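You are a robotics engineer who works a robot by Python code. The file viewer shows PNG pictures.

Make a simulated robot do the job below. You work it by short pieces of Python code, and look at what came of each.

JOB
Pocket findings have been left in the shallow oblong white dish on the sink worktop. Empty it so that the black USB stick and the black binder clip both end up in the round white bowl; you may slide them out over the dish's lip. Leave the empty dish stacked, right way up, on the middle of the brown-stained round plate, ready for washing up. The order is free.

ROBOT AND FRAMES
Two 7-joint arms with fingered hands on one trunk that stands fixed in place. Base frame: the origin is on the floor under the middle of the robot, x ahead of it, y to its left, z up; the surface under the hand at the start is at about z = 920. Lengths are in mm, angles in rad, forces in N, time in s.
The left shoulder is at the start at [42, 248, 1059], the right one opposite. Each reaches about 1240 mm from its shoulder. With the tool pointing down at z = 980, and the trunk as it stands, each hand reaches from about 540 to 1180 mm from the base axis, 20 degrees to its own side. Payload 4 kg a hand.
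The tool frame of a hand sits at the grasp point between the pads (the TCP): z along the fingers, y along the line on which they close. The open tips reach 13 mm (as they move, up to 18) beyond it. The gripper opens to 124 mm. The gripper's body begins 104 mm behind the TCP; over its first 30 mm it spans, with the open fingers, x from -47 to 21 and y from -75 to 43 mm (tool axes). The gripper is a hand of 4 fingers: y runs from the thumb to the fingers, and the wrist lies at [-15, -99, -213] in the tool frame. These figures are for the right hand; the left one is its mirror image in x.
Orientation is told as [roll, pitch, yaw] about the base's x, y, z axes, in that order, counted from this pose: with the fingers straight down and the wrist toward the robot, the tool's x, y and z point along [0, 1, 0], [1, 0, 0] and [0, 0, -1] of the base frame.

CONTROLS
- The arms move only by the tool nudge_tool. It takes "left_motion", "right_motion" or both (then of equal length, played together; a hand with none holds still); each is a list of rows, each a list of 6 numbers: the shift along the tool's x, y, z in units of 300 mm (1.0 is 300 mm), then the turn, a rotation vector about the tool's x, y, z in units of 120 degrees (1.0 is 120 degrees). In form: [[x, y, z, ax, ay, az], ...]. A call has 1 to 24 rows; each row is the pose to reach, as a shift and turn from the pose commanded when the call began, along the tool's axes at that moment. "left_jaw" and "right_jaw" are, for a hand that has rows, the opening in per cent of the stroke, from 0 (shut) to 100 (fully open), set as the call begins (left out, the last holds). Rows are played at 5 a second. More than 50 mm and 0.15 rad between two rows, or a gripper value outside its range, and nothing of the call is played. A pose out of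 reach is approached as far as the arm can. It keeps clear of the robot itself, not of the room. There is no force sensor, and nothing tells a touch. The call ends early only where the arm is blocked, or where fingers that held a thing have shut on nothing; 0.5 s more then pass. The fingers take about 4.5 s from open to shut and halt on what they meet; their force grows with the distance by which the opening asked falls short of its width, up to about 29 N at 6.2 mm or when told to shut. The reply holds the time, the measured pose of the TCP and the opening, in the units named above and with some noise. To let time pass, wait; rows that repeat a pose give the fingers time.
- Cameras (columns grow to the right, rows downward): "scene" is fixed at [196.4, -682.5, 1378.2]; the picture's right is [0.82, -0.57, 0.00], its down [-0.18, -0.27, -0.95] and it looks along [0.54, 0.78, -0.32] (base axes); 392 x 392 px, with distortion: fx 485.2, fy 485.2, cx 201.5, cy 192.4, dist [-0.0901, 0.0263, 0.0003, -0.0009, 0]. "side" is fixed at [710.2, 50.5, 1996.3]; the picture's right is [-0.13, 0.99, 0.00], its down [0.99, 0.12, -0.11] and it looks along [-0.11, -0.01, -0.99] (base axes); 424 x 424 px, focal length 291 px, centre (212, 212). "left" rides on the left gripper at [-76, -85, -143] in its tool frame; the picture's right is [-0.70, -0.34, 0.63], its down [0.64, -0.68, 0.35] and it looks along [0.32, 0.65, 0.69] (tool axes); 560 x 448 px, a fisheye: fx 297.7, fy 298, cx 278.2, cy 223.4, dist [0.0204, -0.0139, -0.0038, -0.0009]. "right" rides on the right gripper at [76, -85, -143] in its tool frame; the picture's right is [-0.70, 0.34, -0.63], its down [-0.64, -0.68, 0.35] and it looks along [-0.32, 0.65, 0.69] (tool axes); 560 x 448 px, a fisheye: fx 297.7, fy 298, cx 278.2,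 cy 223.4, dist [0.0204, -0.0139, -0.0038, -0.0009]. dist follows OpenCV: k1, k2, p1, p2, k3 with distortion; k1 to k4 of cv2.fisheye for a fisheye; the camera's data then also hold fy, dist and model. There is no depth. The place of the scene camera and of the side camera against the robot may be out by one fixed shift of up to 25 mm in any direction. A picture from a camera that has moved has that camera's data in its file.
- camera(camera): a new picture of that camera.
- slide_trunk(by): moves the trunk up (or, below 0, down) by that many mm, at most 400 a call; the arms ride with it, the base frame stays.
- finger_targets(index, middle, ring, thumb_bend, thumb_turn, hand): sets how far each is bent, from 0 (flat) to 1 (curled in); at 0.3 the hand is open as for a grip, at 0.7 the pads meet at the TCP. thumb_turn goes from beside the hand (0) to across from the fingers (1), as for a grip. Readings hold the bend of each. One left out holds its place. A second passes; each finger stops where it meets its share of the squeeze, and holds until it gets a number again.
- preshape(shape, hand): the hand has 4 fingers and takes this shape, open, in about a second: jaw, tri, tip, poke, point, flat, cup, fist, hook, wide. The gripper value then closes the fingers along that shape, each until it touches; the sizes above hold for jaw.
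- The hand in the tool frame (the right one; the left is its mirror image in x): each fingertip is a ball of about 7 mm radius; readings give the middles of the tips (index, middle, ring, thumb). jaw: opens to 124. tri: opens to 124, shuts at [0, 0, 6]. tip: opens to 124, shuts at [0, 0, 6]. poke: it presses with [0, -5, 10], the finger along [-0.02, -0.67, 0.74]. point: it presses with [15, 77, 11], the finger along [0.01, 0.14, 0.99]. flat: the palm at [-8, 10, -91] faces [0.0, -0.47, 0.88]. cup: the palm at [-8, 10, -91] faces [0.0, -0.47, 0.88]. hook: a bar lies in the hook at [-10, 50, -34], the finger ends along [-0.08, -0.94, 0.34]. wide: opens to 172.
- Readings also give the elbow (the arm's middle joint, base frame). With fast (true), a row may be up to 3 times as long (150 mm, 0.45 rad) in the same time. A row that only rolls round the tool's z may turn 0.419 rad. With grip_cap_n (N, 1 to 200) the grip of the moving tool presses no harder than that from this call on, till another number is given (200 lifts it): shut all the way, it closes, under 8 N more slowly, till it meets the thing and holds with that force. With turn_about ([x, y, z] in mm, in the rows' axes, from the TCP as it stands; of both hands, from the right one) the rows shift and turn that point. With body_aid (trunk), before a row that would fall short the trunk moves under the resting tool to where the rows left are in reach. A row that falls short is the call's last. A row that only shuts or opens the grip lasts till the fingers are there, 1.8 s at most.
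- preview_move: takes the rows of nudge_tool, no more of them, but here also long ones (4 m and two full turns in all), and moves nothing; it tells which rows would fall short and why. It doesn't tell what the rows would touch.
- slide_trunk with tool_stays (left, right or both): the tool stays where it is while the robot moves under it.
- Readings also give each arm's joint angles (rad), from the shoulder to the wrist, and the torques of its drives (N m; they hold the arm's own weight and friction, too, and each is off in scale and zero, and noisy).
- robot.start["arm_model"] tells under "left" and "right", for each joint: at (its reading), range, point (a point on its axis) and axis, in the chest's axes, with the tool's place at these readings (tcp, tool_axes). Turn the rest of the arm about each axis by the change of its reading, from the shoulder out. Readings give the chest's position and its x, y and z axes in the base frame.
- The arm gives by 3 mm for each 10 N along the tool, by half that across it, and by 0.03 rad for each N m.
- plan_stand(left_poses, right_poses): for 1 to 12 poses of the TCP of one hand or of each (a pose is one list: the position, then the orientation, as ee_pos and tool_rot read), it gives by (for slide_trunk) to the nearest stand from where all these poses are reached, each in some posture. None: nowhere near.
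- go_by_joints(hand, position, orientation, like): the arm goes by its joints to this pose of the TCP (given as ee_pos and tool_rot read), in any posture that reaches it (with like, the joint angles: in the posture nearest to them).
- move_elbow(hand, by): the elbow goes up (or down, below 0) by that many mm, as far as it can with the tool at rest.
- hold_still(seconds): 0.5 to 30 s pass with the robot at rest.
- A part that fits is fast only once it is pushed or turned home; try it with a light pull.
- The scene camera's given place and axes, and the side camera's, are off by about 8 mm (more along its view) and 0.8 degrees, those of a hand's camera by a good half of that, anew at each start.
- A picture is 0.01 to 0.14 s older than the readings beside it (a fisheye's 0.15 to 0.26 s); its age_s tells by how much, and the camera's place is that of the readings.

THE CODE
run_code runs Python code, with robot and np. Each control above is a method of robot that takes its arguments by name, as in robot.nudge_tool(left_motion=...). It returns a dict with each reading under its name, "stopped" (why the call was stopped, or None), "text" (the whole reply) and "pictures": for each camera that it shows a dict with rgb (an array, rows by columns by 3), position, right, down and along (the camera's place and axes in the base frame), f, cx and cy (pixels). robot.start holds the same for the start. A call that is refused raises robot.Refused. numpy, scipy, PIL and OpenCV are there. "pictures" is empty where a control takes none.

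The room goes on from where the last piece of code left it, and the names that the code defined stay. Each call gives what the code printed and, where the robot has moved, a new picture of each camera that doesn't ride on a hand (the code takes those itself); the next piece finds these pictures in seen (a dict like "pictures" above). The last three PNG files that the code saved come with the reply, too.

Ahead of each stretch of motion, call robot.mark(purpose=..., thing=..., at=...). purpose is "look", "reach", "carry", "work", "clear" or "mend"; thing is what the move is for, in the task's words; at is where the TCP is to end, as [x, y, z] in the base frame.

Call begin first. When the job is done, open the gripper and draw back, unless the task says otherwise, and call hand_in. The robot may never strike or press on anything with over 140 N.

Request:
begin()

```text
The code runs in /workdir/runs/start0.
time: 0.0
left_ee_pos: [788.5, 437.5, 1270.2]
left_tool_rot: [-0.001, 0.003, -0.001]
left_width: 123.8
left_shape: jaw
left_bend: [0.3, 0.3, 0.3, 0.3, 0.98]
left_fingertips: [[-8.0, 68.9, 4.8], [8.1, 69.8, 5.3], [26.1, 69.6, 0.3], [-0.4, -69.4, 1.3]]
left_joint angles: [1.705, 0.695, -0.501, 1.45, 0.935, -2.019, 0.328]
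left_joint torques: [26.81, -3.02, 9.32, 5.34, 0.19, 0.44, 0.07]
left_elbow: [454.5, 567.4, 1082.4]
right_ee_pos: [772.4, -374.4, 1265.5]
right_tool_rot: [-0.001, 0.003, -0.001]
right_width: 123.8
right_shape: jaw
right_bend: [0.3, 0.3, 0.3, 0.3, 0.98]
right_fingertips: [[8.6, 68.8, 4.9], [-8.9, 68.7, 4.3], [-26.8, 69.6, -0.1], [0.4, -68.8, 0.9]]
right_joint angles: [1.916, 0.834, -0.944, 1.546, -1.892, 1.826, -2.567]
right_joint torques: [27.69, -7.33, 5.69, 1.34, -0.62, -0.67, 0.76]
right_elbow: [402.3, -611.8, 1149.2]
trunk travel left (down, up): [-222.0, 255.0]
chest position: [9.4, -0.1, 1062.9]
chest axes: [[0.9868, -0.0002, -0.1621], [0.0002, 1.0, 0.0], [0.1621, -0.0001, 0.9868]]
at 0 s; pictures: scene, side
```

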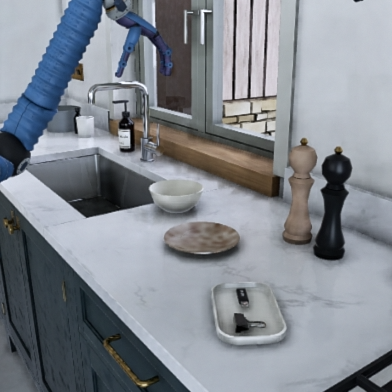

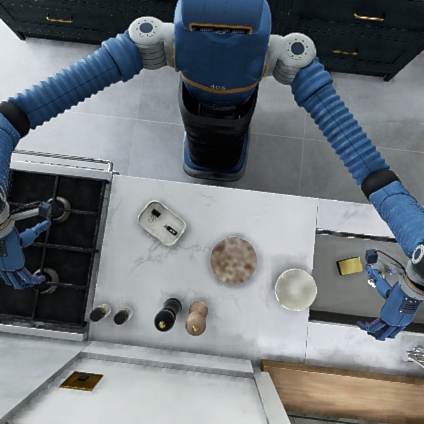

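```python
import cv2, json
from PIL import Image
print(robot.start.keys())
print(robot.start['text'])
print(robot.start['arm_model'])
P=robot.start['pictures']
for k,v in P.items(): print(k,{a:b for a,b in v.items() if a!='rgb'})
def crop(img,box,s,name):
    im=Image.fromarray(img).crop(box); im=im.resize((im.width*s,im.height*s),Image.BICUBIC); im.save(name)
crop(P['scene']['rgb'],(135,160,315,360),5,'a.png')
crop(P['side']['rgb'],(125,180,330,330),5,'b.png')
r=robot.camera(camera='right'); R0=r['pictures']['right']; Image.fromarray(R0['rgb']).save('c.png')
print({a:b for a,b in R0.items() if a!='rgb'})
```

```text
dict_keys(['stopped', 'text', 'time', 'left_ee_pos', 'left_tool_rot', 'left_width', 'left_shape', 'left_bend', 'left_fingertips', 'left_joint angles', 'left_joint torques', 'left_elbow', 'right_ee_pos', 'right_tool_rot', 'right_width', 'right_shape', 'right_bend', 'right_fingertips', 'right_joint angles', 'right_joint torques', 'right_elbow', 'trunk travel left (down, up)', 'chest position', 'chest axes', 'pictures', 'arm_model'])
time: 0.0
left_ee_pos: [788.5, 437.5, 1270.2]
left_tool_rot: [-0.001, 0.003, -0.001]
left_width: 123.8
left_shape: jaw
left_bend: [0.3, 0.3, 0.3, 0.3, 0.98]
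left_fingertips: [[-8.0, 68.9, 4.8], [8.1, 69.8, 5.3], [26.1, 69.6, 0.3], [-0.4, -69.4, 1.3]]
left_joint angles: [1.705, 0.695, -0.501, 1.45, 0.935, -2.019, 0.328]
left_joint torques: [26.81, -3.02, 9.32, 5.34, 0.19, 0.44, 0.07]
left_elbow: [454.5, 567.4, 1082.4]
right_ee_pos: [772.4, -374.4, 1265.5]
right_tool_rot: [-0.001, 0.003, -0.001]
right_width: 123.8
right_shape: jaw
right_bend: [0.3, 0.3, 0.3, 0.3, 0.98]
right_fingertips: [[8.6, 68.8, 4.9], [-8.9, 68.7, 4.3], [-26.8, 69.6, -0.1], [0.4, -68.8, 0.9]]
right_joint angles: [1.916, 0.834, -0.944, 1.546, -1.892, 1.826, -2.567]
right_joint torques: [27.69, -7.33, 5.69, 1.34, -0.62, -0.67, 0.76]
right_elbow: [402.3, -611.8, 1149.2]
trunk travel left (down, up): [-222.0, 255.0]
chest position: [9.4, -0.1, 1062.9]
chest axes: [[0.9868, -0.0002, -0.1621], [0.0002, 1.0, 0.0], [0.1621, -0.0001, 0.9868]]
{'left': {'at': [1.70466, 0.69447, -0.50143, 1.45124, 0.93602, -2.01847, 0.32865], 'range': [[-1.15192, 2.96706], [-0.40143, 2.56563], [-2.56563, 2.56563], [0.03491, 2.51327], [-2.86234, 2.86234], [-2.00713, 2.00713], [-3.00197, 3.00197]], 'point': [[33.3, 162.8, 1.2], [33.3, 248.1, 1.2], [152.0, 347.9, 17.9], [435.6, 567.4, 90.2], [504.2, 547.7, 231.1], [593.0, 452.9, 530.5], [632.9, 452.9, 492.8]], 'axis': [[0.0, -1.0, 0.0], [-0.1394, 0.0, 0.9902], [-0.7608, -0.64, -0.1071], [0.6228, -0.6738, -0.3977], [-0.2719, 0.2903, -0.9175], [-0.2214, -0.9467, -0.2339], [-0.7265, 0.0001, 0.6871]], 'slides': [False, False, False, False, False, False, False], 'tcp': [726.2, 437.9, 336.8], 'tool_axes': [[-0.0004, 1.0, -0.0006], [0.986, 0.0004, 0.1667], [0.1667, -0.0005, -0.986]]}, 'right': {'at': [1.9169, 0.83409, -0.94335, 1.54566, -1.89194, 1.82509, -2.56808], 'range': [[-1.15192, 2.96706], [-0.40143, 2.56563], [-2.56563, 2.56563], [0.03491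, 2.51327], [-2.86234, 2.86234], [-2.00713, 2.00713], [-3.00197, 3.00197]], 'point': [[33.3, -162.7, 1.2], [33.3, -248.0, 1.2], [131.7, -363.6, 37.4], [374.4, -613.3, 149.5], [454.9, -560.2, 274.5], [577.7, -388.8, 523.7], [617.6, -388.9, 485.9]], 'axis': [[0.0, -1.0, 0.0], [0.3449, 0.0, -0.9386], [0.6306, -0.7407, 0.2318], [-0.6874, -0.3944, 0.6099], [0.3761, 0.5251, 0.7635], [-0.3726, 0.8401, -0.3942], [0.7265, -0.0002, -0.6872]], 'slides': [False, False, False, False, False, False, False], 'tcp': [710.9, -373.9, 330.0], 'tool_axes': [[0.0002, 1.0, -0.0001], [0.986, -0.0002, 0.1666], [0.1666, -0.0001, -0.986]]}}
scene {'position': array([ 196.4, -682.5, 1378.2]), 'right': array([ 0.8226, -0.5685,  0.    ]), 'down': array([-0.1845, -0.2669, -0.9459]), 'along': array([ 0.5378,  0.7782, -0.3244]), 'f': 485.2, 'cx': 201.5, 'cy': 192.4, 'fy': 485.2, 'dist': array([-0.0901,  0.0263,  0.0003, -0.0009,  0.    ]), 'model': 'radial', 'age_s': 0.093}
right {'position': array([ 685.5, -299.7, 1408.6]), 'right': array([ 0.339 , -0.696 ,  0.6329]), 'down': array([-0.6818, -0.6453, -0.3443]), 'along': array([ 0.6482, -0.3149, -0.6934]), 'f': 297.7, 'cx': 278.2, 'cy': 223.4, 'fy': 298.0, 'dist': array([ 0.0204, -0.0139, -0.0038, -0.0009]), 'model': 'fisheye', 'age_s': 0.157}
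left {'position': array([ 703.4,  362.3, 1413. ]), 'right': array([-0.3373, -0.6976, -0.6321]), 'down': array([-0.6813,  0.6442, -0.3475]), 'along': array([ 0.6497,  0.3135, -0.6926]), 'f': 297.7, 'cx': 278.2, 'cy': 223.4, 'fy': 298.0, 'dist': array([ 0.0204, -0.0139, -0.0038, -0.0009]), 'model': 'fisheye', 'age_s': 0.204}
side {'position': array([ 710.2,   50.5, 1996.3]), 'right': array([-0.1254,  0.9921,  0.    ]), 'down': array([ 0.9864,  0.1247, -0.1071]), 'along': array([-0.1063, -0.0134, -0.9942]), 'f': 290.9, 'cx': 212.0, 'cy': 212.0, 'age_s': 0.087}
{'position': array([ 685.5, -299.7, 1408.6]), 'right': array([ 0.339 , -0.696 ,  0.6329]), 'down': array([-0.6818, -0.6453, -0.3443]), 'along': array([ 0.6482, -0.3149, -0.6934]), 'f': 297.7, 'cx': 278.2, 'cy': 223.4, 'fy': 298.0, 'dist': array([ 0.0204, -0.0139, -0.0038, -0.0009]), 'model': 'fisheye', 'age_s': 0.157}
at 0 s; pictures: a.png, b.png, c.png
```

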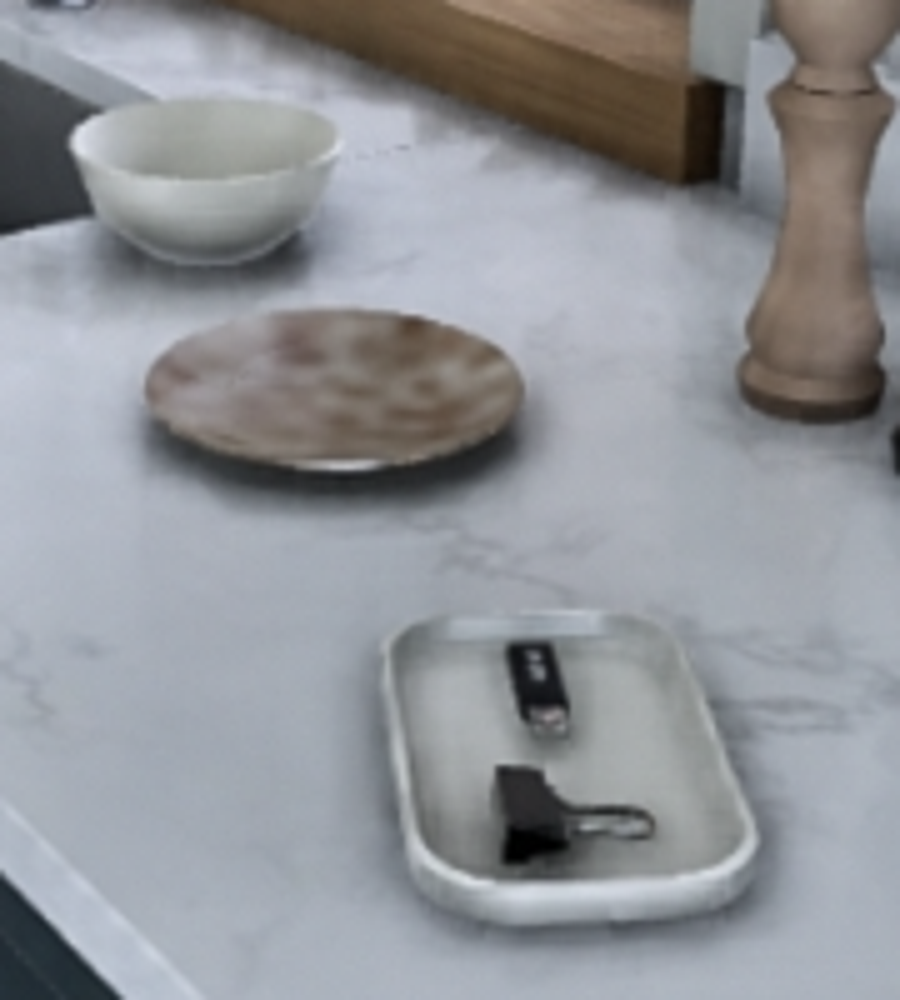

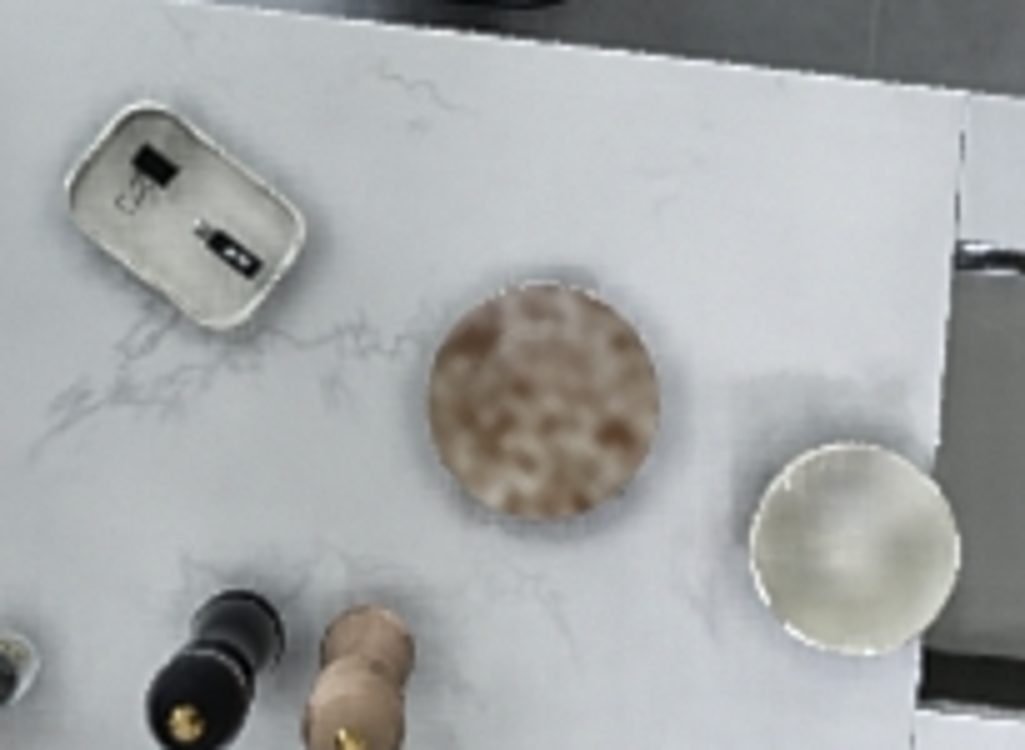

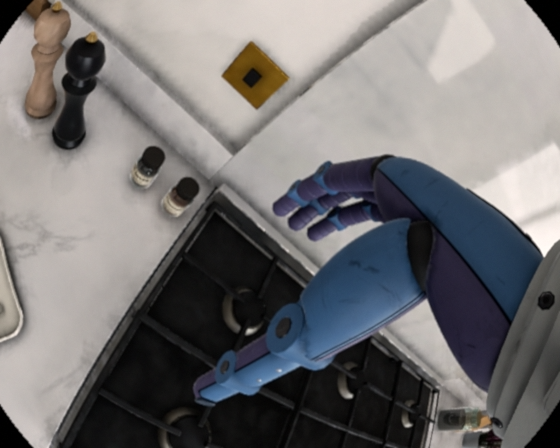

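```python
from scipy.spatial.transform import Rotation as Rot
from scipy.optimize import least_squares
def camR(c): return np.array([c['right'],c['down'],c['along']])
def Kmat(c): return np.array([[c['f'],0,c['cx']],[0,c.get('fy',c['f']),c['cy']],[0,0,1.]])
def proj(c,X):
    X=np.atleast_2d(np.array(X,float)); Y=(X-c['position'])@camR(c).T
    m=c.get('model')
    if m=='fisheye':
        r=np.hypot(Y[:,0],Y[:,1]); th=np.arctan2(r,Y[:,2]); k=c['dist']
        td=th*(1+k[0]*th**2+k[1]*th**4+k[2]*th**6+k[3]*th**8)
        return np.c_[c['f']*td*Y[:,0]/r+c['cx'],c['fy']*td*Y[:,1]/r+c['cy']]
    d=np.array(c.get('dist',np.zeros(5)),float)
    return cv2.projectPoints(Y.reshape(-1,1,3),np.zeros(3),np.zeros(3),Kmat(c),d)[0].reshape(-1,2)
def ray(c,uv):
    uv=np.atleast_2d(np.array(uv,float)).reshape(-1,1,2)
    if c.get('model')=='fisheye': n=cv2.fisheye.undistortPoints(uv,Kmat(c),np.array(c['dist'],float))
    else: n=cv2.undistortPoints(uv,Kmat(c),np.array(c.get('dist',np.zeros(5)),float))
    n=n.reshape(-1,2); d=np.c_[n,np.ones(len(n))]@camR(c)
    return d/np.linalg.norm(d,axis=1)[:,None]
def onz(c,uv,z):
    d=ray(c,uv); t=(z-c['position'][2])/d[:,2]
    return c['position']+d*t[:,None]
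def tri(obs):
    A=np.zeros((3,3));b=np.zeros(3)
    for c,uv in obs:
        d=ray(c,uv)[0];M=np.eye(3)-np.outer(d,d);A+=M;b+=M@c['position']
    X=np.linalg.solve(A,b)
    return X,[np.linalg.norm(np.cross(ray(c,uv)[0],X-c['position'])) for c,uv in obs]
np.set_printoptions(precision=2,suppress=True)
S=P['scene'];T=P['side'];L0=P['left']
fa=lambda u,v:(135+(u+.5)/5-.5,160+(v+.5)/5-.5)
fb=lambda u,v:(125+(u+.5)/5-.5,180+(v+.5)/5-.5)
for n,a,b in [('usb',(537,675),(235,254)),('usbplug',(548,718),(204,231)),('clip',(530,810),(155,165)),('plate',(335,384),(544,402)),('bowl',(206,138),(855,548)),]:
    print(n,tri([(S,fa(*a)),(T,fb(*b))]))
print('millb',tri([(S,(338,150)),(T,fb(186,720)),(R0,(91,37))]))
print('millw',tri([(S,(304,141.5)),(T,fb(348,742)),(R0,(57,6))]))
Image.fromarray(L0['rgb']).resize((1120,896),Image.BICUBIC).save('c.png')
# average many pictures for less grain
def avg(cam,n=12):
    ps=[robot.camera(camera=cam)['pictures'][cam] for i in range(n)]
    c=dict(ps[-1]); c['rgb']=np.clip(np.mean([p['rgb'].astype(float) for p in ps],0)+.5,0,255).astype(np.uint8)
    for k in ['position','right','down','along']: c[k]=np.mean([p[k] for p in ps],0)
    return c
S=avg('scene');T=avg('side')
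crop(S['rgb'],(200,270,300,355),10,'a.png')
crop(T['rgb'],(130,192,195,255),15,'b.png')
```

```text
usb (array([ 682.85, -103.19,  927.85]), [np.float64(1.1837682231071238), np.float64(1.1837682231070663)])
usbplug (array([ 668.51, -127.8 ,  927.8 ]), [np.float64(0.5864517192807764), np.float64(0.5864517192804892)])
clip (array([ 625.38, -170.41,  930.58]), [np.float64(1.1047085306913818), np.float64(1.1047085306912356)])
plate (array([760.34, 134.28, 933.93]), [np.float64(0.6612467426535736), np.float64(0.6612467426537246)])
bowl (array([829.77, 354.05, 976.79]), [np.float64(0.5937999164931974), np.float64(0.5937999164930436)])
millb (array([ 952.45,  -63.84, 1144.19]), [np.float64(3.5652359697341027), np.float64(1.79664139342303), np.float64(2.456584963187528)])
millw (array([ 952.47,   29.29, 1144.32]), [np.float64(2.9918714916835754), np.float64(1.186469055397544), np.float64(2.3650340998270876)])
at 0 s; pictures: c.png, a.png, b.png
```

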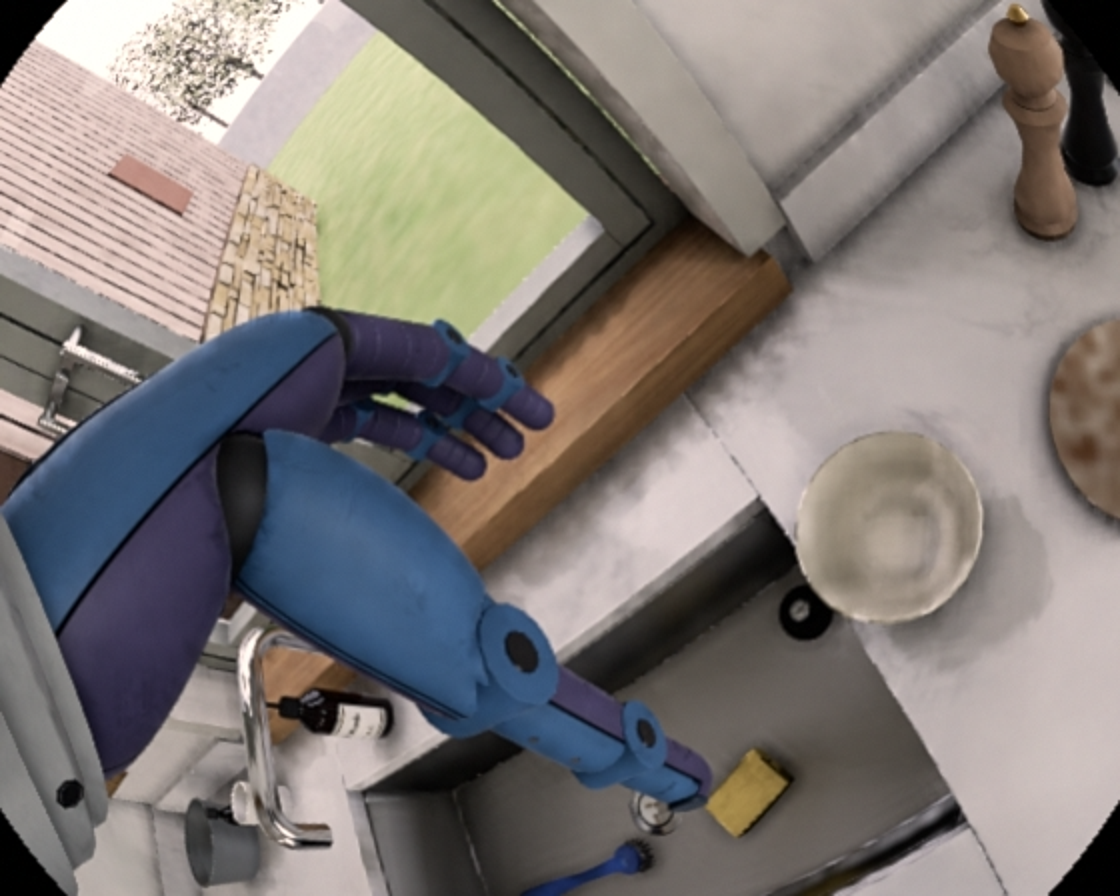

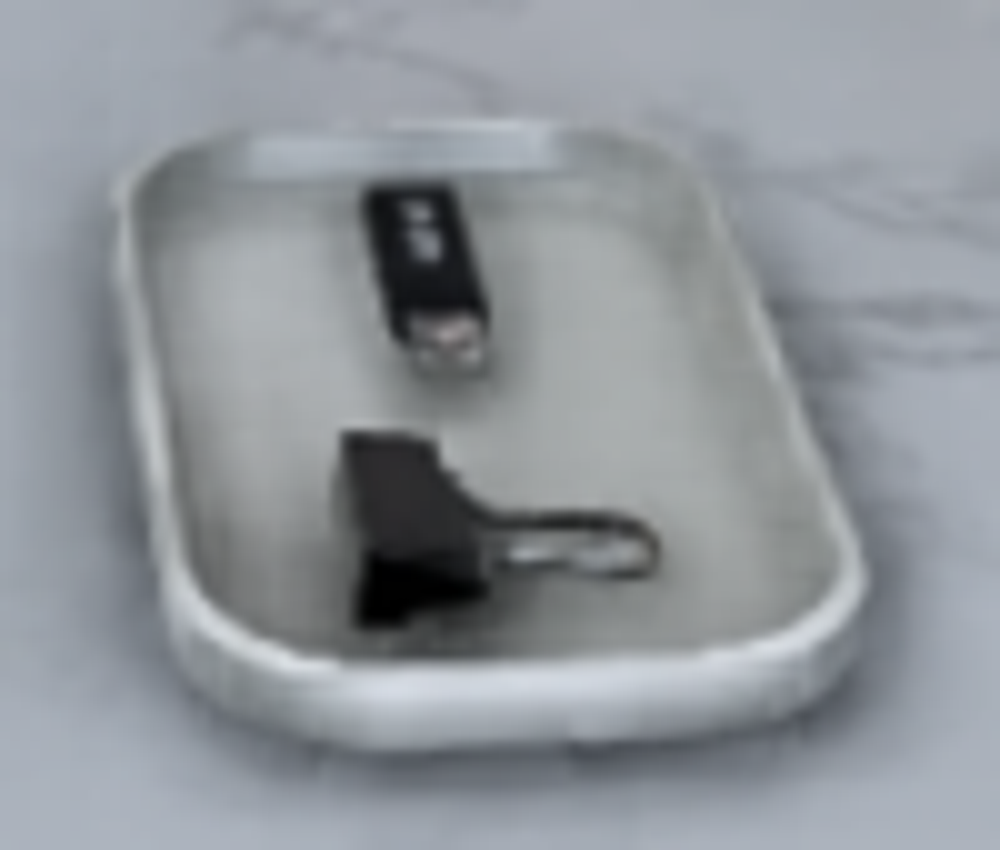

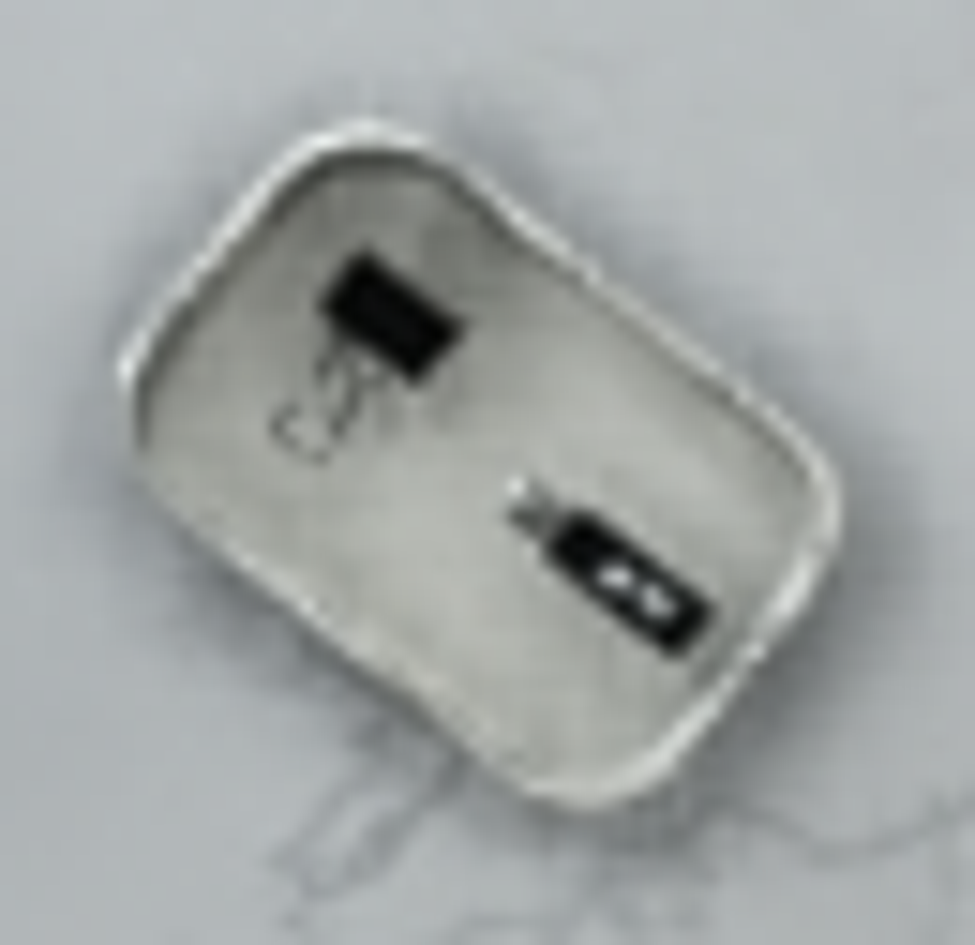

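```python
fa2=lambda u,v:(200+(u+.5)/10-.5,270+(v+.5)/10-.5)
fb2=lambda u,v:(130+(u+.5)/15-.5,192+(v+.5)/15-.5)
rimS=[fa2(*p) for p in [(122,200),(126,270),(140,380),(160,500),(178,580),(220,635),(310,668),(450,672),(600,668),(740,658),(820,625),(855,570),(825,480),(780,380),(735,260),(690,165),(620,130),(520,122),(400,124),(260,128),(170,150)]]
rimT=[fb2(*p) for p in [(365,130),(300,160),(240,228),(180,295),(128,368),(140,470),(220,540),(310,605),(420,690),(520,775),(590,800),(670,760),(750,660),(800,590),(830,510),(790,430),(700,360),(590,275),(520,215),(440,155)]]
print(onz(S,rimS,940)[:,:2].T); print(onz(T,rimT,940)[:,:2].T)
def sdrr(xy,p):
    cx,cy,a,L,W,r=p[:6]
    q=(xy-[cx,cy])@np.array([[np.cos(a),-np.sin(a)],[np.sin(a),np.cos(a)]])
    q=np.abs(q)-[L/2-r,W/2-r]
    return np.linalg.norm(np.maximum(q,0),axis=1)+np.minimum(q.max(1),0)-r
f=lambda p:np.r_[sdrr(onz(S,rimS,p[6])[:,:2],p),sdrr(onz(T,rimT,p[6])[:,:2],p)]
o=least_squares(f,[660,-140,1.0,165,110,25,940]);print(o.x,np.degrees(o.x[2]),o.fun)
for c,rim in((S,rimS),(T,rimT)):
    o=least_squares(lambda p:sdrr(onz(c,rim,940)[:,:2],p),[660,-140,1.0,165,110,25]);print(o.x,np.degrees(o.x[2]),o.fun.std())
R00=np.array([[0,1,0],[1,0,0],[0,0,-1.]]).T
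def toolR(rpy): return Rot.from_euler('xyz',rpy).as_matrix()@R00
def rpy_of(R): return Rot.from_matrix(R@R00.T).as_euler('xyz')
def tips(r,h): return np.array(r[h+'_ee_pos'])+np.array(r[h+'_fingertips'])@toolR(r[h+'_tool_rot']).T
def show(c,box,s,name,pts=None,lines=None):
    im=np.array(Image.fromarray(c['rgb']).crop(box).resize(((box[2]-box[0])*s,(box[3]-box[1])*s),Image.BICUBIC))
    cv=lambda X:((proj(c,X)-box[:2]+.5)*s-.5)
    if pts is not None:
        for u in cv(pts): cv2.circle(im,(int(round(u[0])),int(round(u[1]))),3,(255,0,0),-1)
    if lines is not None:
        for l in lines: cv2.polylines(im,[np.round(cv(l)*16).astype(np.int32)],False,(0,255,0),1,cv2.LINE_AA,4)
    Image.fromarray(im).save(name); return im
st=robot.start
show(T,(0,180,90,310),8,'a.png',tips(st,'right'))
show(T,(334,230,424,360),8,'b.png',tips(st,'left'))
show(S,(90,0,200,100),8,'c.png',tips(st,'left'))
```

```text
[[ 637.79  624.6   606.22  588.32  577.74  574.47  580.52  597.08  616.12
   635.    650.68  665.11  678.51  692.8   712.58  728.13  726.22  713.27
   694.94  673.22  655.14]
 [ -75.61  -95.1  -124.53 -154.6  -173.77 -188.94 -203.37 -216.22 -228.43
  -238.74 -239.56 -232.1  -211.21 -185.35 -152.77 -123.93 -107.2   -94.52
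   -82.57  -69.18  -66.27]]
[[ 580.81  590.13  608.53  626.63  645.87  670.07  684.42  697.23  714.16
   731.31  735.12  723.23  697.03  678.79  658.7   640.66  626.5   609.25
   596.8   584.62]
 [-180.77 -195.44 -207.48 -219.52 -229.36 -222.69 -200.89 -176.95 -147.59
  -120.75 -103.19  -85.43  -69.61  -59.94  -55.36  -67.62  -91.66 -121.14
  -140.17 -161.68]]
[ 658.01 -143.86    1.03  166.21  106.4    27.5   933.04] 59.17445678265674 [-1.55 -0.58  0.14  0.1  -0.63 -0.4  -0.42  0.63  1.37  1.07  0.94  1.6
  1.65  0.66  0.95  1.1   0.88 -0.18  0.7   1.07 -0.96  0.26 -1.53 -1.32
 -0.25 -0.38 -0.67 -0.6  -1.87 -2.38 -1.38 -0.31 -0.22 -0.07 -1.11  0.06
  0.76  0.61  0.31  1.26  0.69]
[ 651.49 -152.96    1.03  165.08  105.63   28.99] 58.90215524344923 0.42149423870109676
[ 657.65 -141.91    1.03  163.64  105.     25.86] 59.275797795286415 0.5339720666635486
at 0 s; pictures: a.png, b.png, c.png
```

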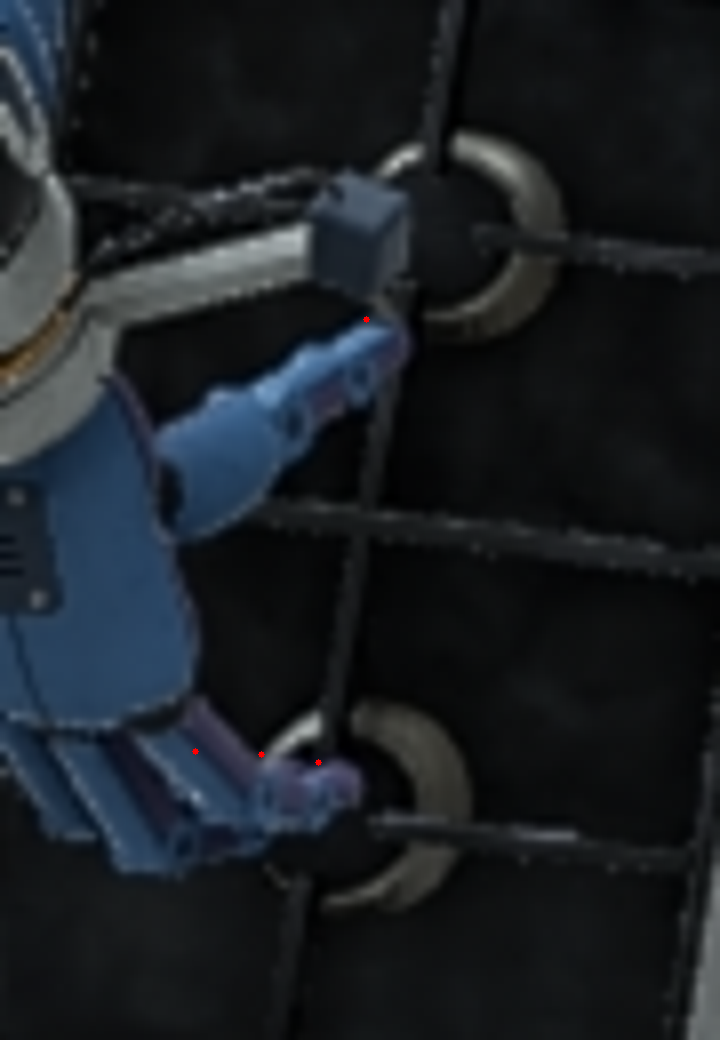

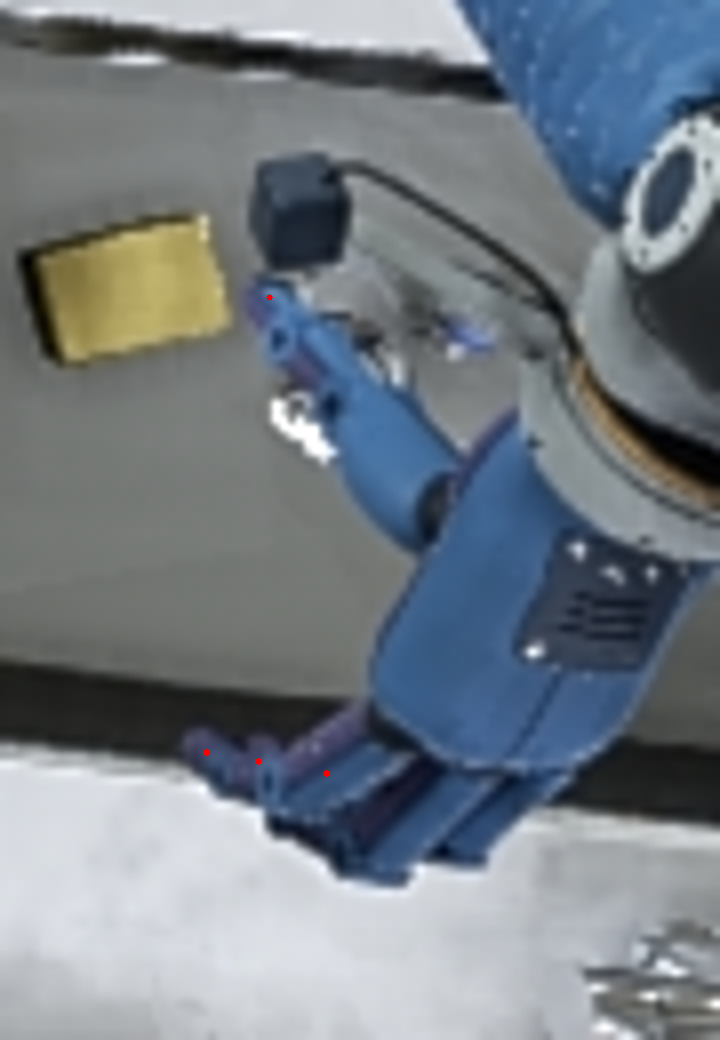

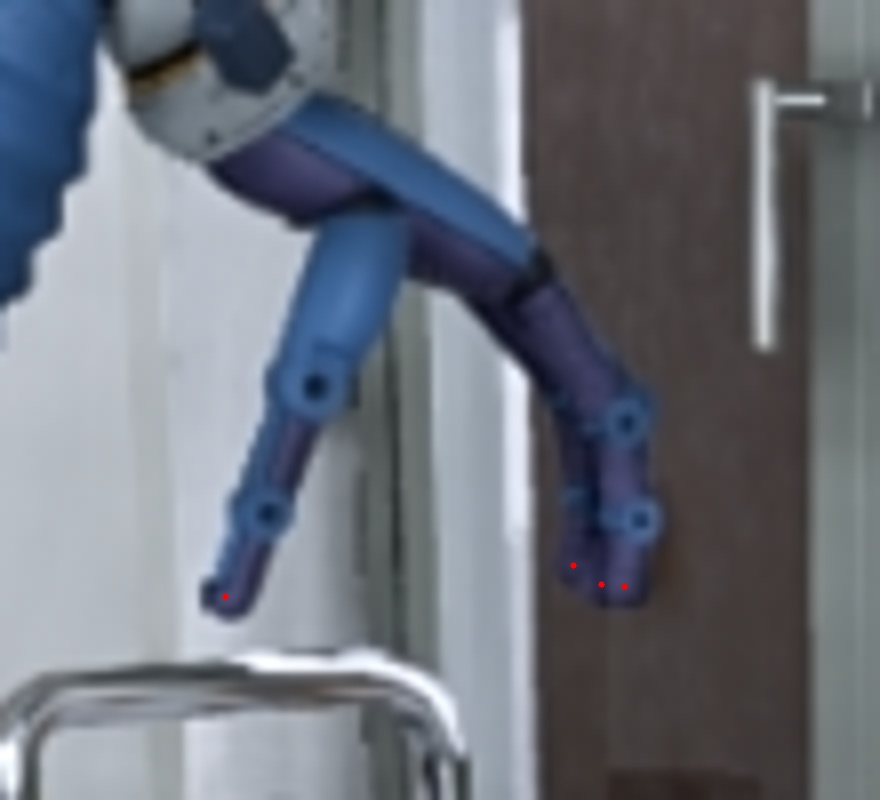

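```python
L0=avg('left');R0=avg('right')
show(L0,(150,140,300,260),7,'a.png',tips(st,'left'))
show(L0,(220,290,380,420),7,'b.png',tips(st,'left'))
fs=lambda u,v:(90+(u+.5)/8-.5,0+(v+.5)/8-.5)
fl=lambda u,v:((u+.5)/2-.5,(v+.5)/2-.5)
Rl=toolR(st['left_tool_rot']);pl=np.array(st['left_ee_pos'])
for n,a,b in [('thMCP',(316,385),(521,652)),('thIP',(268,512),(645,732)),('thtip',(228,595),(688,782)),('iPIP',(627,422),(452,335)),('iDIP',(641,520),(512,372)),('itip',(625,587),(537,412)),('iMCP',(528,278),(330,340))]:
    X,e=tri([(S,fs(*a)),(L0,fl(*b))]);print(n,(X-pl)@Rl,np.round(e,1))
Image.fromarray(S['rgb']).resize((1176,1176),Image.BICUBIC).save('c.png')
```

```text
thMCP [-13.9  -41.49 -61.74] [0.8 0.8]
thIP [ -9.57 -56.82 -24.02] [1.2 1.2]
thtip [ -1.24 -68.09   1.09] [0.7 0.7]
iPIP [-17.53  66.62 -48.89] [1.5 1.5]
iDIP [-15.63  72.3  -17.45] [1.3 1.3]
itip [-7.42 71.24  4.21] [1.7 1.7]
iMCP [-13.32  33.58 -93.48] [1.2 1.2]
at 0 s; pictures: a.png, b.png, c.png
```

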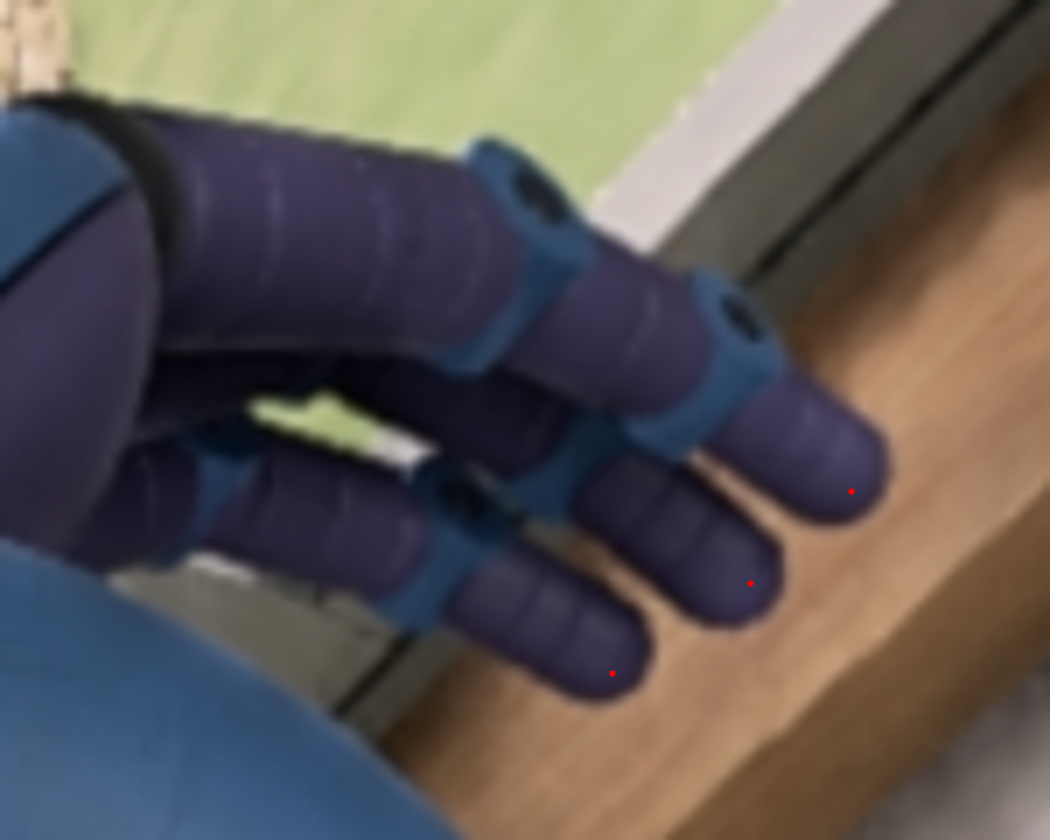

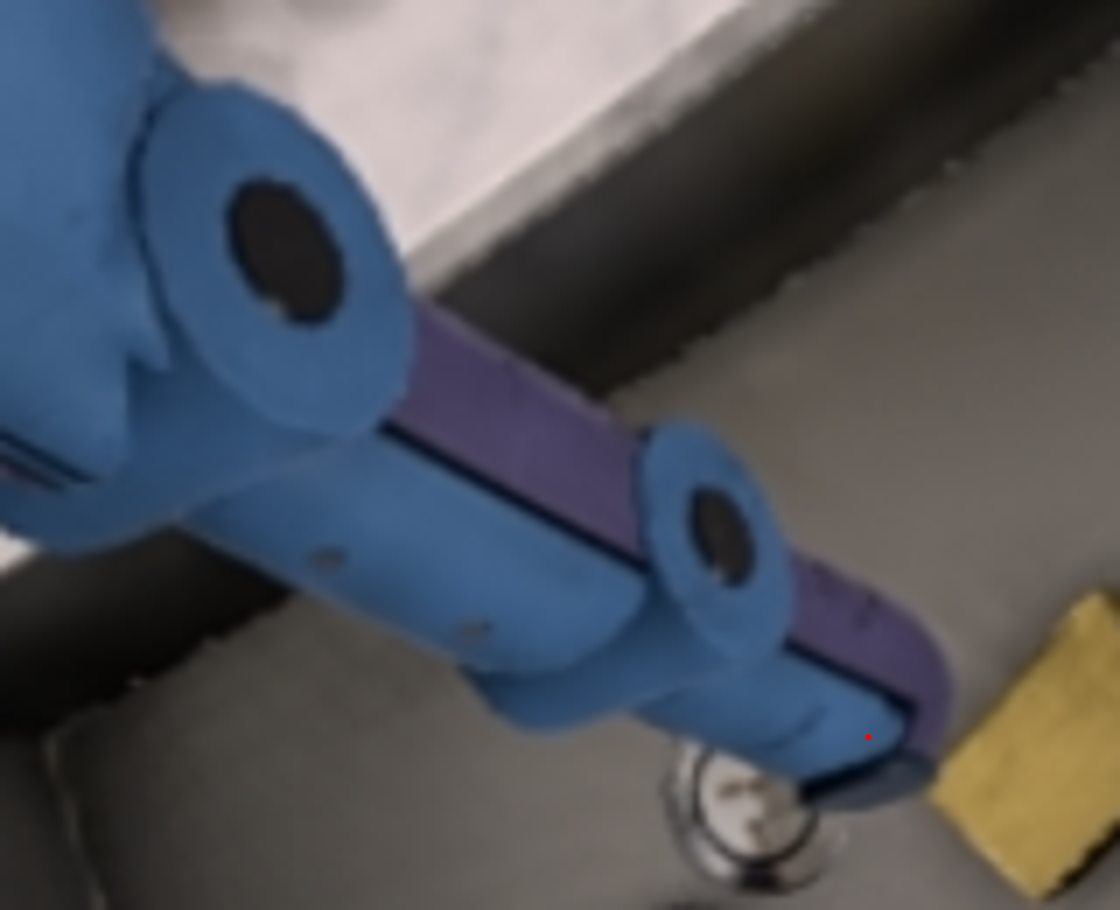

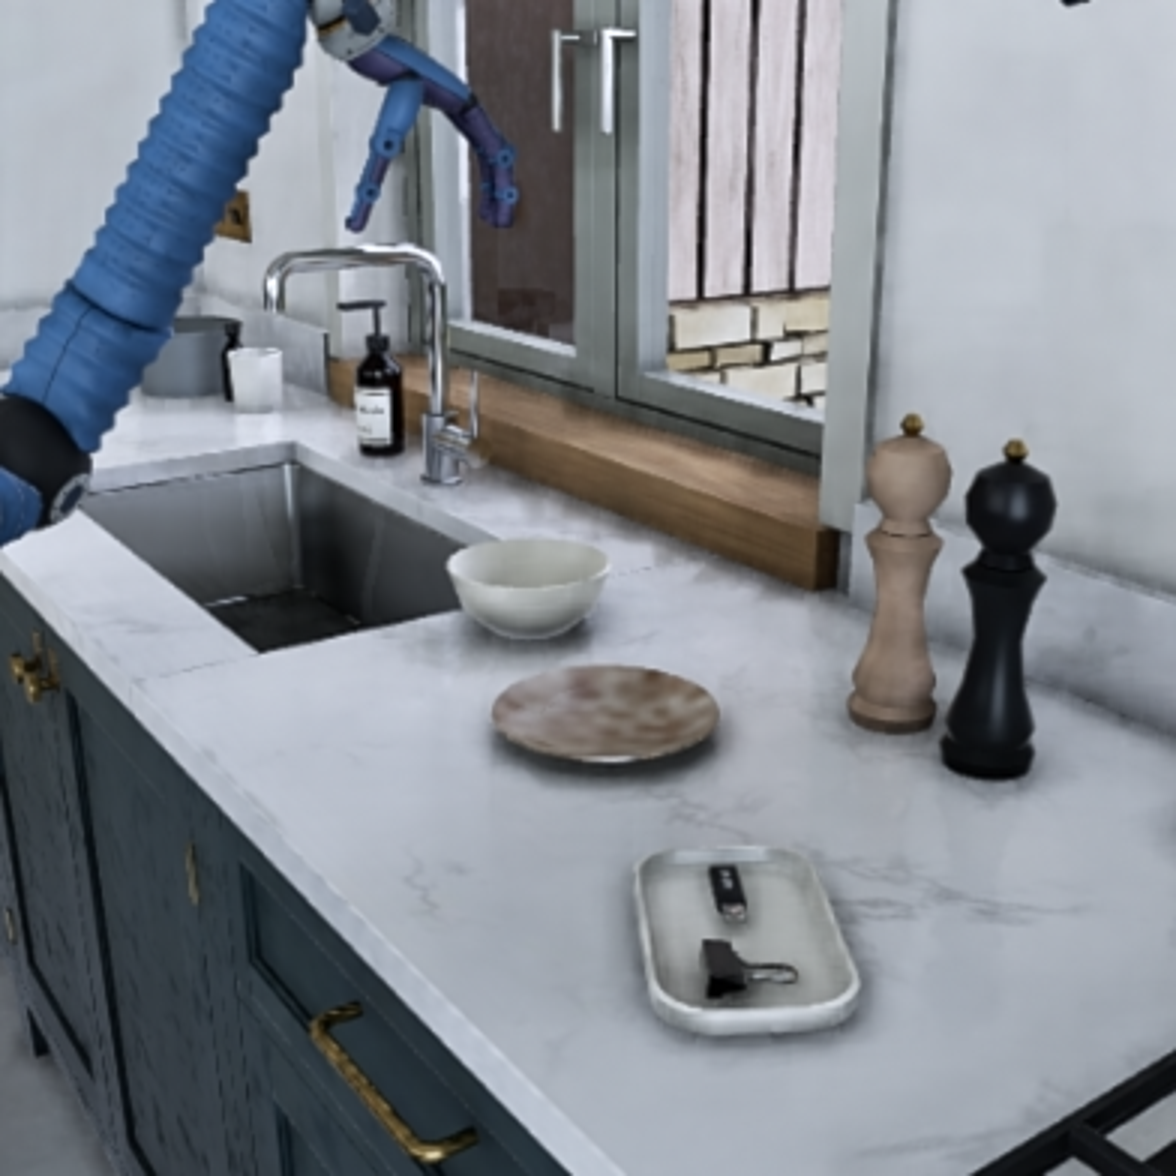

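```python
AM=st['arm_model']
def fk(q,rd,h='left'):
    m=AM[h];R=np.eye(3);t=np.zeros(3);pts=[];axs=[]
    for i in range(7):
        p=np.array(m['point'][i]);a=np.array(m['axis'][i]);a=a/np.linalg.norm(a)
        pts.append(R@p+t);axs.append(R@a)
        Ri=Rot.from_rotvec(a*(q[i]-m['at'][i])).as_matrix()
        t=R@(p-Ri@p)+t;R=R@Ri
    C=np.array(rd['chest axes']).T;c=np.array(rd['chest position'])
    return C@(R@np.array(m['tcp'])+t)+c, C@R@np.array(m['tool_axes']).T, np.array(pts)@C.T+c, np.array(axs)@C.T
print(fk(st['left_joint angles'],st)[:3])
def rows_of(p0,R0_,poses):
    return [list(map(float,np.r_[R0_.T@(p-p0)/300,Rot.from_matrix(R0_.T@R).as_rotvec()/np.radians(120)])) for p,R in poses]
def tiltR(Y,psi,th):
    R=toolR([0,0,Y]); g=Y+np.pi/2-psi
    return Rot.from_rotvec(th*np.array([-np.sin(g),np.cos(g),0])).as_matrix()@R
d=np.radians
Rg=toolR([0,0,d(-31)])
lip=np.array([81,40.5,0])
poses=[(np.array([658,-143,1030.]),Rg),(np.array([658,-143,935.]),Rg),(np.array([700,0,1040.]),Rg)]
for th in (0,30,60,90,110,130):
    R=tiltR(d(15),d(30),d(th));poses.append((np.array([822,330,1020.])-R@lip,R))
r=robot.preview_move(left_motion=rows_of(pl,Rl,poses));print(r)
print('tap',tri([(S,(274/3,305/3)),(L0,(165,418))]),tri([(S,(430/3,258/3)),(L0,(128,320))]))
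```

```text
(array([ 780.67,  438.67, 1277.71]), array([[-0.,  1.,  0.],
       [ 1.,  0., -0.],
       [-0.,  0., -1.]]), array([[  42.49,  162.69, 1058.69],
       [  42.5 ,  247.99, 1058.69],
       [ 162.31,  347.83, 1055.97],
       [ 453.8 ,  567.43, 1081.45],
       [ 544.38,  547.94, 1209.37],
       [ 680.69,  453.53, 1490.49],
       [ 713.94,  453.57, 1446.8 ]]))
{'stopped': None, 'text': 'every row is in reach\nleft fingertips at the last pose, as now bent (base frame): [[897.0, 348.0, 1074.0], [887.0, 341.0, 1063.0], [878.0, 337.0, 1048.0], [789.0, 421.0, 1119.0]]', 'every row is in reach': '', 'left fingertips at the last pose, as now bent (base frame)': [[897.0, 348.0, 1074.0], [887.0, 341.0, 1063.0], [878.0, 337.0, 1048.0], [789.0, 421.0, 1119.0]], 'pictures': {}}
tap (array([ 802.68,  821.12, 1147.6 ]), [np.float64(3.142267062185526), np.float64(3.142267062185218)]) (array([ 999.48,  835.54, 1183.98]), [np.float64(0.4778243549675361), np.float64(0.4778243549674023)])
at 0 s; pictures: scene, side
```

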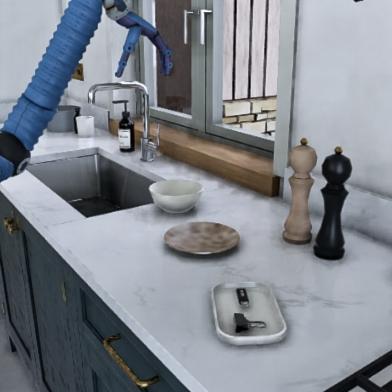

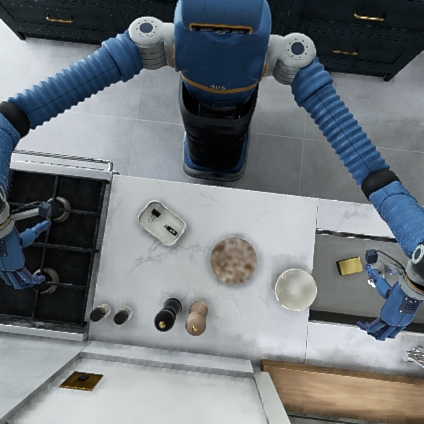

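```python
p_,R_,_,_=fk(st['left_joint angles'],st); toff=R_.T@(pl-p_)
rng=np.array(AM['left']['range'])
def fkl(q,rd):
    p,R,pts,axs=fk(q,rd); return p+R@toff,R,pts,axs
def ik(q,p,R,rd,elbz=None):
    q=np.array(q,float)
    for it in range(60):
        pc,Rc,pts,axs=fkl(q,rd)
        e=np.r_[(p-pc)/1000,Rot.from_matrix(R@Rc.T).as_rotvec()*.3]
        J=np.vstack([np.cross(axs,pc-pts).T/1000,axs.T*.3])
        if elbz is not None:
            e=np.r_[e,(elbz-pts[3][2])/1000*.2]; j=np.cross(axs,pts[3]-pts)[:,2]/1000*.2; j[3:]=0; J=np.vstack([J,j])
        if np.abs(e).max()<1e-5:break
        free=np.ones(7,bool)
        for k in range(3):
            Jf=J*free;dq=Jf.T@np.linalg.solve(Jf@Jf.T+1e-5*np.eye(len(e)),e)
            bad=((q+dq<rng[:,0])&(dq<0))|((q+dq>rng[:,1])&(dq>0))
            if not bad.any():break
            free&=~bad
        q=np.clip(q+dq*min(1,.2/np.abs(dq).max()),rng[:,0],rng[:,1])
    return q,np.abs(e[:6]).max(),pts
from scipy.spatial.transform import Slerp
def dens(poses,n=8):
    out=[]
    for (p0,A),(p1,B) in zip(poses[:-1],poses[1:]):
        s=Slerp([0,1],Rot.from_matrix([A,B]))
        for t in np.linspace(0,1,n+1)[1:]: out.append((p0+(p1-p0)*t,s(t).as_matrix()))
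    return out
def sim(poses,rd,q=None,every=1,elbz=None):
    q=rd['left_joint angles'] if q is None else q
    for i,(p,R) in enumerate(poses):
        q,e,pts=ik(q,p,R,rd,elbz)
        if (i+1)%every==0: print(np.round(p),q,round(e,4),'elb',np.round(pts[3]),'wr',np.round(pts[5]))
    return q
sim(dens([(pl,Rl)]+poses),st,every=4);print()
sim(dens([(pl,Rl)]+poses),st,every=4,elbz=1100)
print(onz(T,[(165,180),(318,199),(112,174)],920))
print(robot.plan_stand(left_poses=[list(map(float,np.r_[p,rpy_of(R)])) for p,R in poses])['text'])
```

```text
[ 723.  147. 1150.] [ 1.55  0.5  -0.63  1.84  1.05 -1.99  0.66] 0.0 elb [ 506.  480. 1005.] wr [ 625.  191. 1371.]
[ 658. -143. 1030.] [ 1.47  0.15 -0.88  1.88  0.91 -1.85  0.78] 0.0 elb [549. 299. 948.] wr [ 575.  -74. 1251.]
[ 658. -143.  982.] [ 1.41  0.18 -0.92  1.91  0.86 -1.81  0.78] 0.0 elb [540. 311. 917.] wr [ 575.  -74. 1203.]
[ 658. -143.  935.] [ 1.35  0.2  -0.96  1.93  0.81 -1.77  0.78] 0.0 elb [529. 323. 887.] wr [ 575.  -74. 1156.]
[679. -72. 988.] [ 1.39  0.29 -0.86  1.94  0.92 -1.8   0.71] 0.0 elb [528. 371. 913.] wr [ 596.   -3. 1208.]
[ 700.    0. 1040.] [ 1.43  0.38 -0.76  1.92  1.02 -1.82  0.62] 0.0 elb [522. 415. 940.] wr [ 617.   69. 1261.]
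[ 752.  121. 1030.] [ 1.41  0.52 -0.74  1.9   0.89 -1.89  0.79] 0.0 elb [492. 484. 940.] wr [ 648.  151. 1251.]
[ 804.  241. 1020.] [ 1.4   0.62 -0.73  1.8   0.75 -1.94  0.93] 0.0 elb [465. 531. 946.] wr [ 696.  229. 1241.]
[ 805.  247. 1043.] [ 1.37  0.61 -0.58  1.73  0.92 -1.91  0.98] 0.0 elb [462. 531. 933.] wr [ 713.  292. 1266.]
[ 807.  253. 1065.] [ 1.33  0.59 -0.44  1.66  1.08 -1.88  1.04] 0.0 elb [460. 526. 917.] wr [ 730.  353. 1276.]
[ 811.  269. 1082.] [ 1.28  0.58 -0.3   1.59  1.22 -1.84  1.08] 0.0 elb [455. 523. 897.] wr [ 747.  419. 1266.]
[ 816.  285. 1098.] [ 1.23  0.55 -0.17  1.51  1.35 -1.81  1.14] 0.0 elb [452. 514. 877.] wr [ 763.  477. 1243.]
[ 821.  307. 1104.] [ 1.17  0.52 -0.05  1.45  1.47 -1.76  1.19] 0.0 elb [447. 503. 850.] wr [ 777.  529. 1200.]
[ 827.  329. 1110.] [ 1.12  0.47  0.06  1.39  1.59 -1.72  1.24] 0.0 elb [442. 486. 824.] wr [ 787.  568. 1150.]
[ 831.  344. 1108.] [ 1.08  0.44  0.14  1.36  1.66 -1.68  1.28] 0.0 elb [438. 472. 803.] wr [ 792.  586. 1108.]
[ 835.  358. 1105.] [ 1.04  0.4   0.21  1.34  1.72 -1.64  1.33] 0.0 elb [433. 455. 783.] wr [ 795.  598. 1066.]
[ 839.  372. 1097.] [ 1.    0.35  0.27  1.33  1.78 -1.59  1.37] 0.0 elb [427. 434. 760.] wr [ 796.  601. 1021.]
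[ 842.  385. 1089.] [ 0.96  0.29  0.34  1.32  1.84 -1.54  1.42] 0.0 elb [421. 411. 740.] wr [795. 599. 978.]

[ 723.  147. 1150.] [ 1.78  0.69 -0.98  1.84  1.28 -1.73  0.77] 0.0 elb [ 462.  555. 1100.] wr [ 625.  191. 1371.]
[ 658. -143. 1030.] [ 1.79  0.33 -1.25  1.88  1.19 -1.52  0.97] 0.0 elb [ 545.  382. 1100.] wr [ 575.  -74. 1251.]
[ 658. -143.  982.] [ 1.79  0.35 -1.35  1.91  1.16 -1.43  1.02] 0.0 elb [ 541.  395. 1100.] wr [ 575.  -74. 1203.]
[ 658. -143.  935.] [ 1.8   0.37 -1.46  1.93  1.13 -1.35  1.06] 0.0 elb [ 539.  403. 1100.] wr [ 575.  -74. 1156.]
[679. -72. 988.] [ 1.8   0.49 -1.35  1.94  1.21 -1.39  0.93] 0.0 elb [ 517.  460. 1100.] wr [ 596.   -3. 1208.]
[ 700.    0. 1040.] [ 1.79  0.58 -1.24  1.92  1.29 -1.44  0.79] 0.0 elb [ 494.  506. 1100.] wr [ 617.   69. 1261.]
[ 752.  121. 1030.] [ 1.8   0.72 -1.27  1.9   1.18 -1.54  0.99] 0.0 elb [ 454.  565. 1100.] wr [ 648.  151. 1251.]
[ 804.  241. 1020.] [ 1.81  0.81 -1.32  1.8   1.09 -1.63  1.17] 0.0 elb [ 424.  601. 1100.] wr [ 696.  229. 1241.]
[ 805.  247. 1043.] [ 1.81  0.87 -1.28  1.73  1.3  -1.51  1.18] 0.0 elb [ 404.  621. 1100.] wr [ 713.  292. 1266.]
[ 807.  253. 1065.] [ 1.82  0.92 -1.26  1.66  1.53 -1.39  1.17] 0.0 elb [ 385.  639. 1100.] wr [ 730.  353. 1276.]
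[ 811.  269. 1082.] [ 1.83  0.97 -1.3   1.59  1.78 -1.25  1.12] 0.0 elb [ 363.  657. 1100.] wr [ 747.  419. 1266.]
[ 816.  285. 1098.] [ 1.84  1.01 -1.37  1.51  2.06 -1.14  1.05] 0.0 elb [ 346.  670. 1100.] wr [ 763.  477. 1243.]
[ 821.  307. 1104.] [ 1.86  1.05 -1.49  1.45  2.4  -1.05  0.92] 0.0 elb [ 331.  680. 1100.] wr [ 777.  529. 1200.]
[ 827.  329. 1110.] [ 1.88  1.07 -1.62  1.39  2.76 -1.    0.76] 0.0 elb [ 323.  685. 1100.] wr [ 787.  568. 1150.]
[ 831.  344. 1108.] [ 1.69  1.07 -1.42  1.36  2.83 -1.02  0.77] 0.0023 elb [ 324.  686. 1055.] wr [ 792.  586. 1111.]
[ 835.  358. 1105.] [ 1.46  1.04 -1.13  1.34  2.83 -1.05  0.83] 0.0052 elb [327. 680. 997.] wr [ 795.  598. 1073.]
[ 839.  372. 1097.] [ 1.26  0.99 -0.87  1.32  2.83 -1.06  0.89] 0.0077 elb [329. 667. 940.] wr [ 797.  603. 1030.]
[ 842.  385. 1089.] [ 1.1   0.92 -0.66  1.31  2.83 -1.06  0.95] 0.0097 elb [330. 647. 885.] wr [798. 603. 989.]
[[ 497.06 -154.82  920.  ]
 [ 496.91  423.12  920.  ]
 [ 499.33 -356.58  920.  ]]
by: -100.0
at 0 s; pictures: scene, side
```

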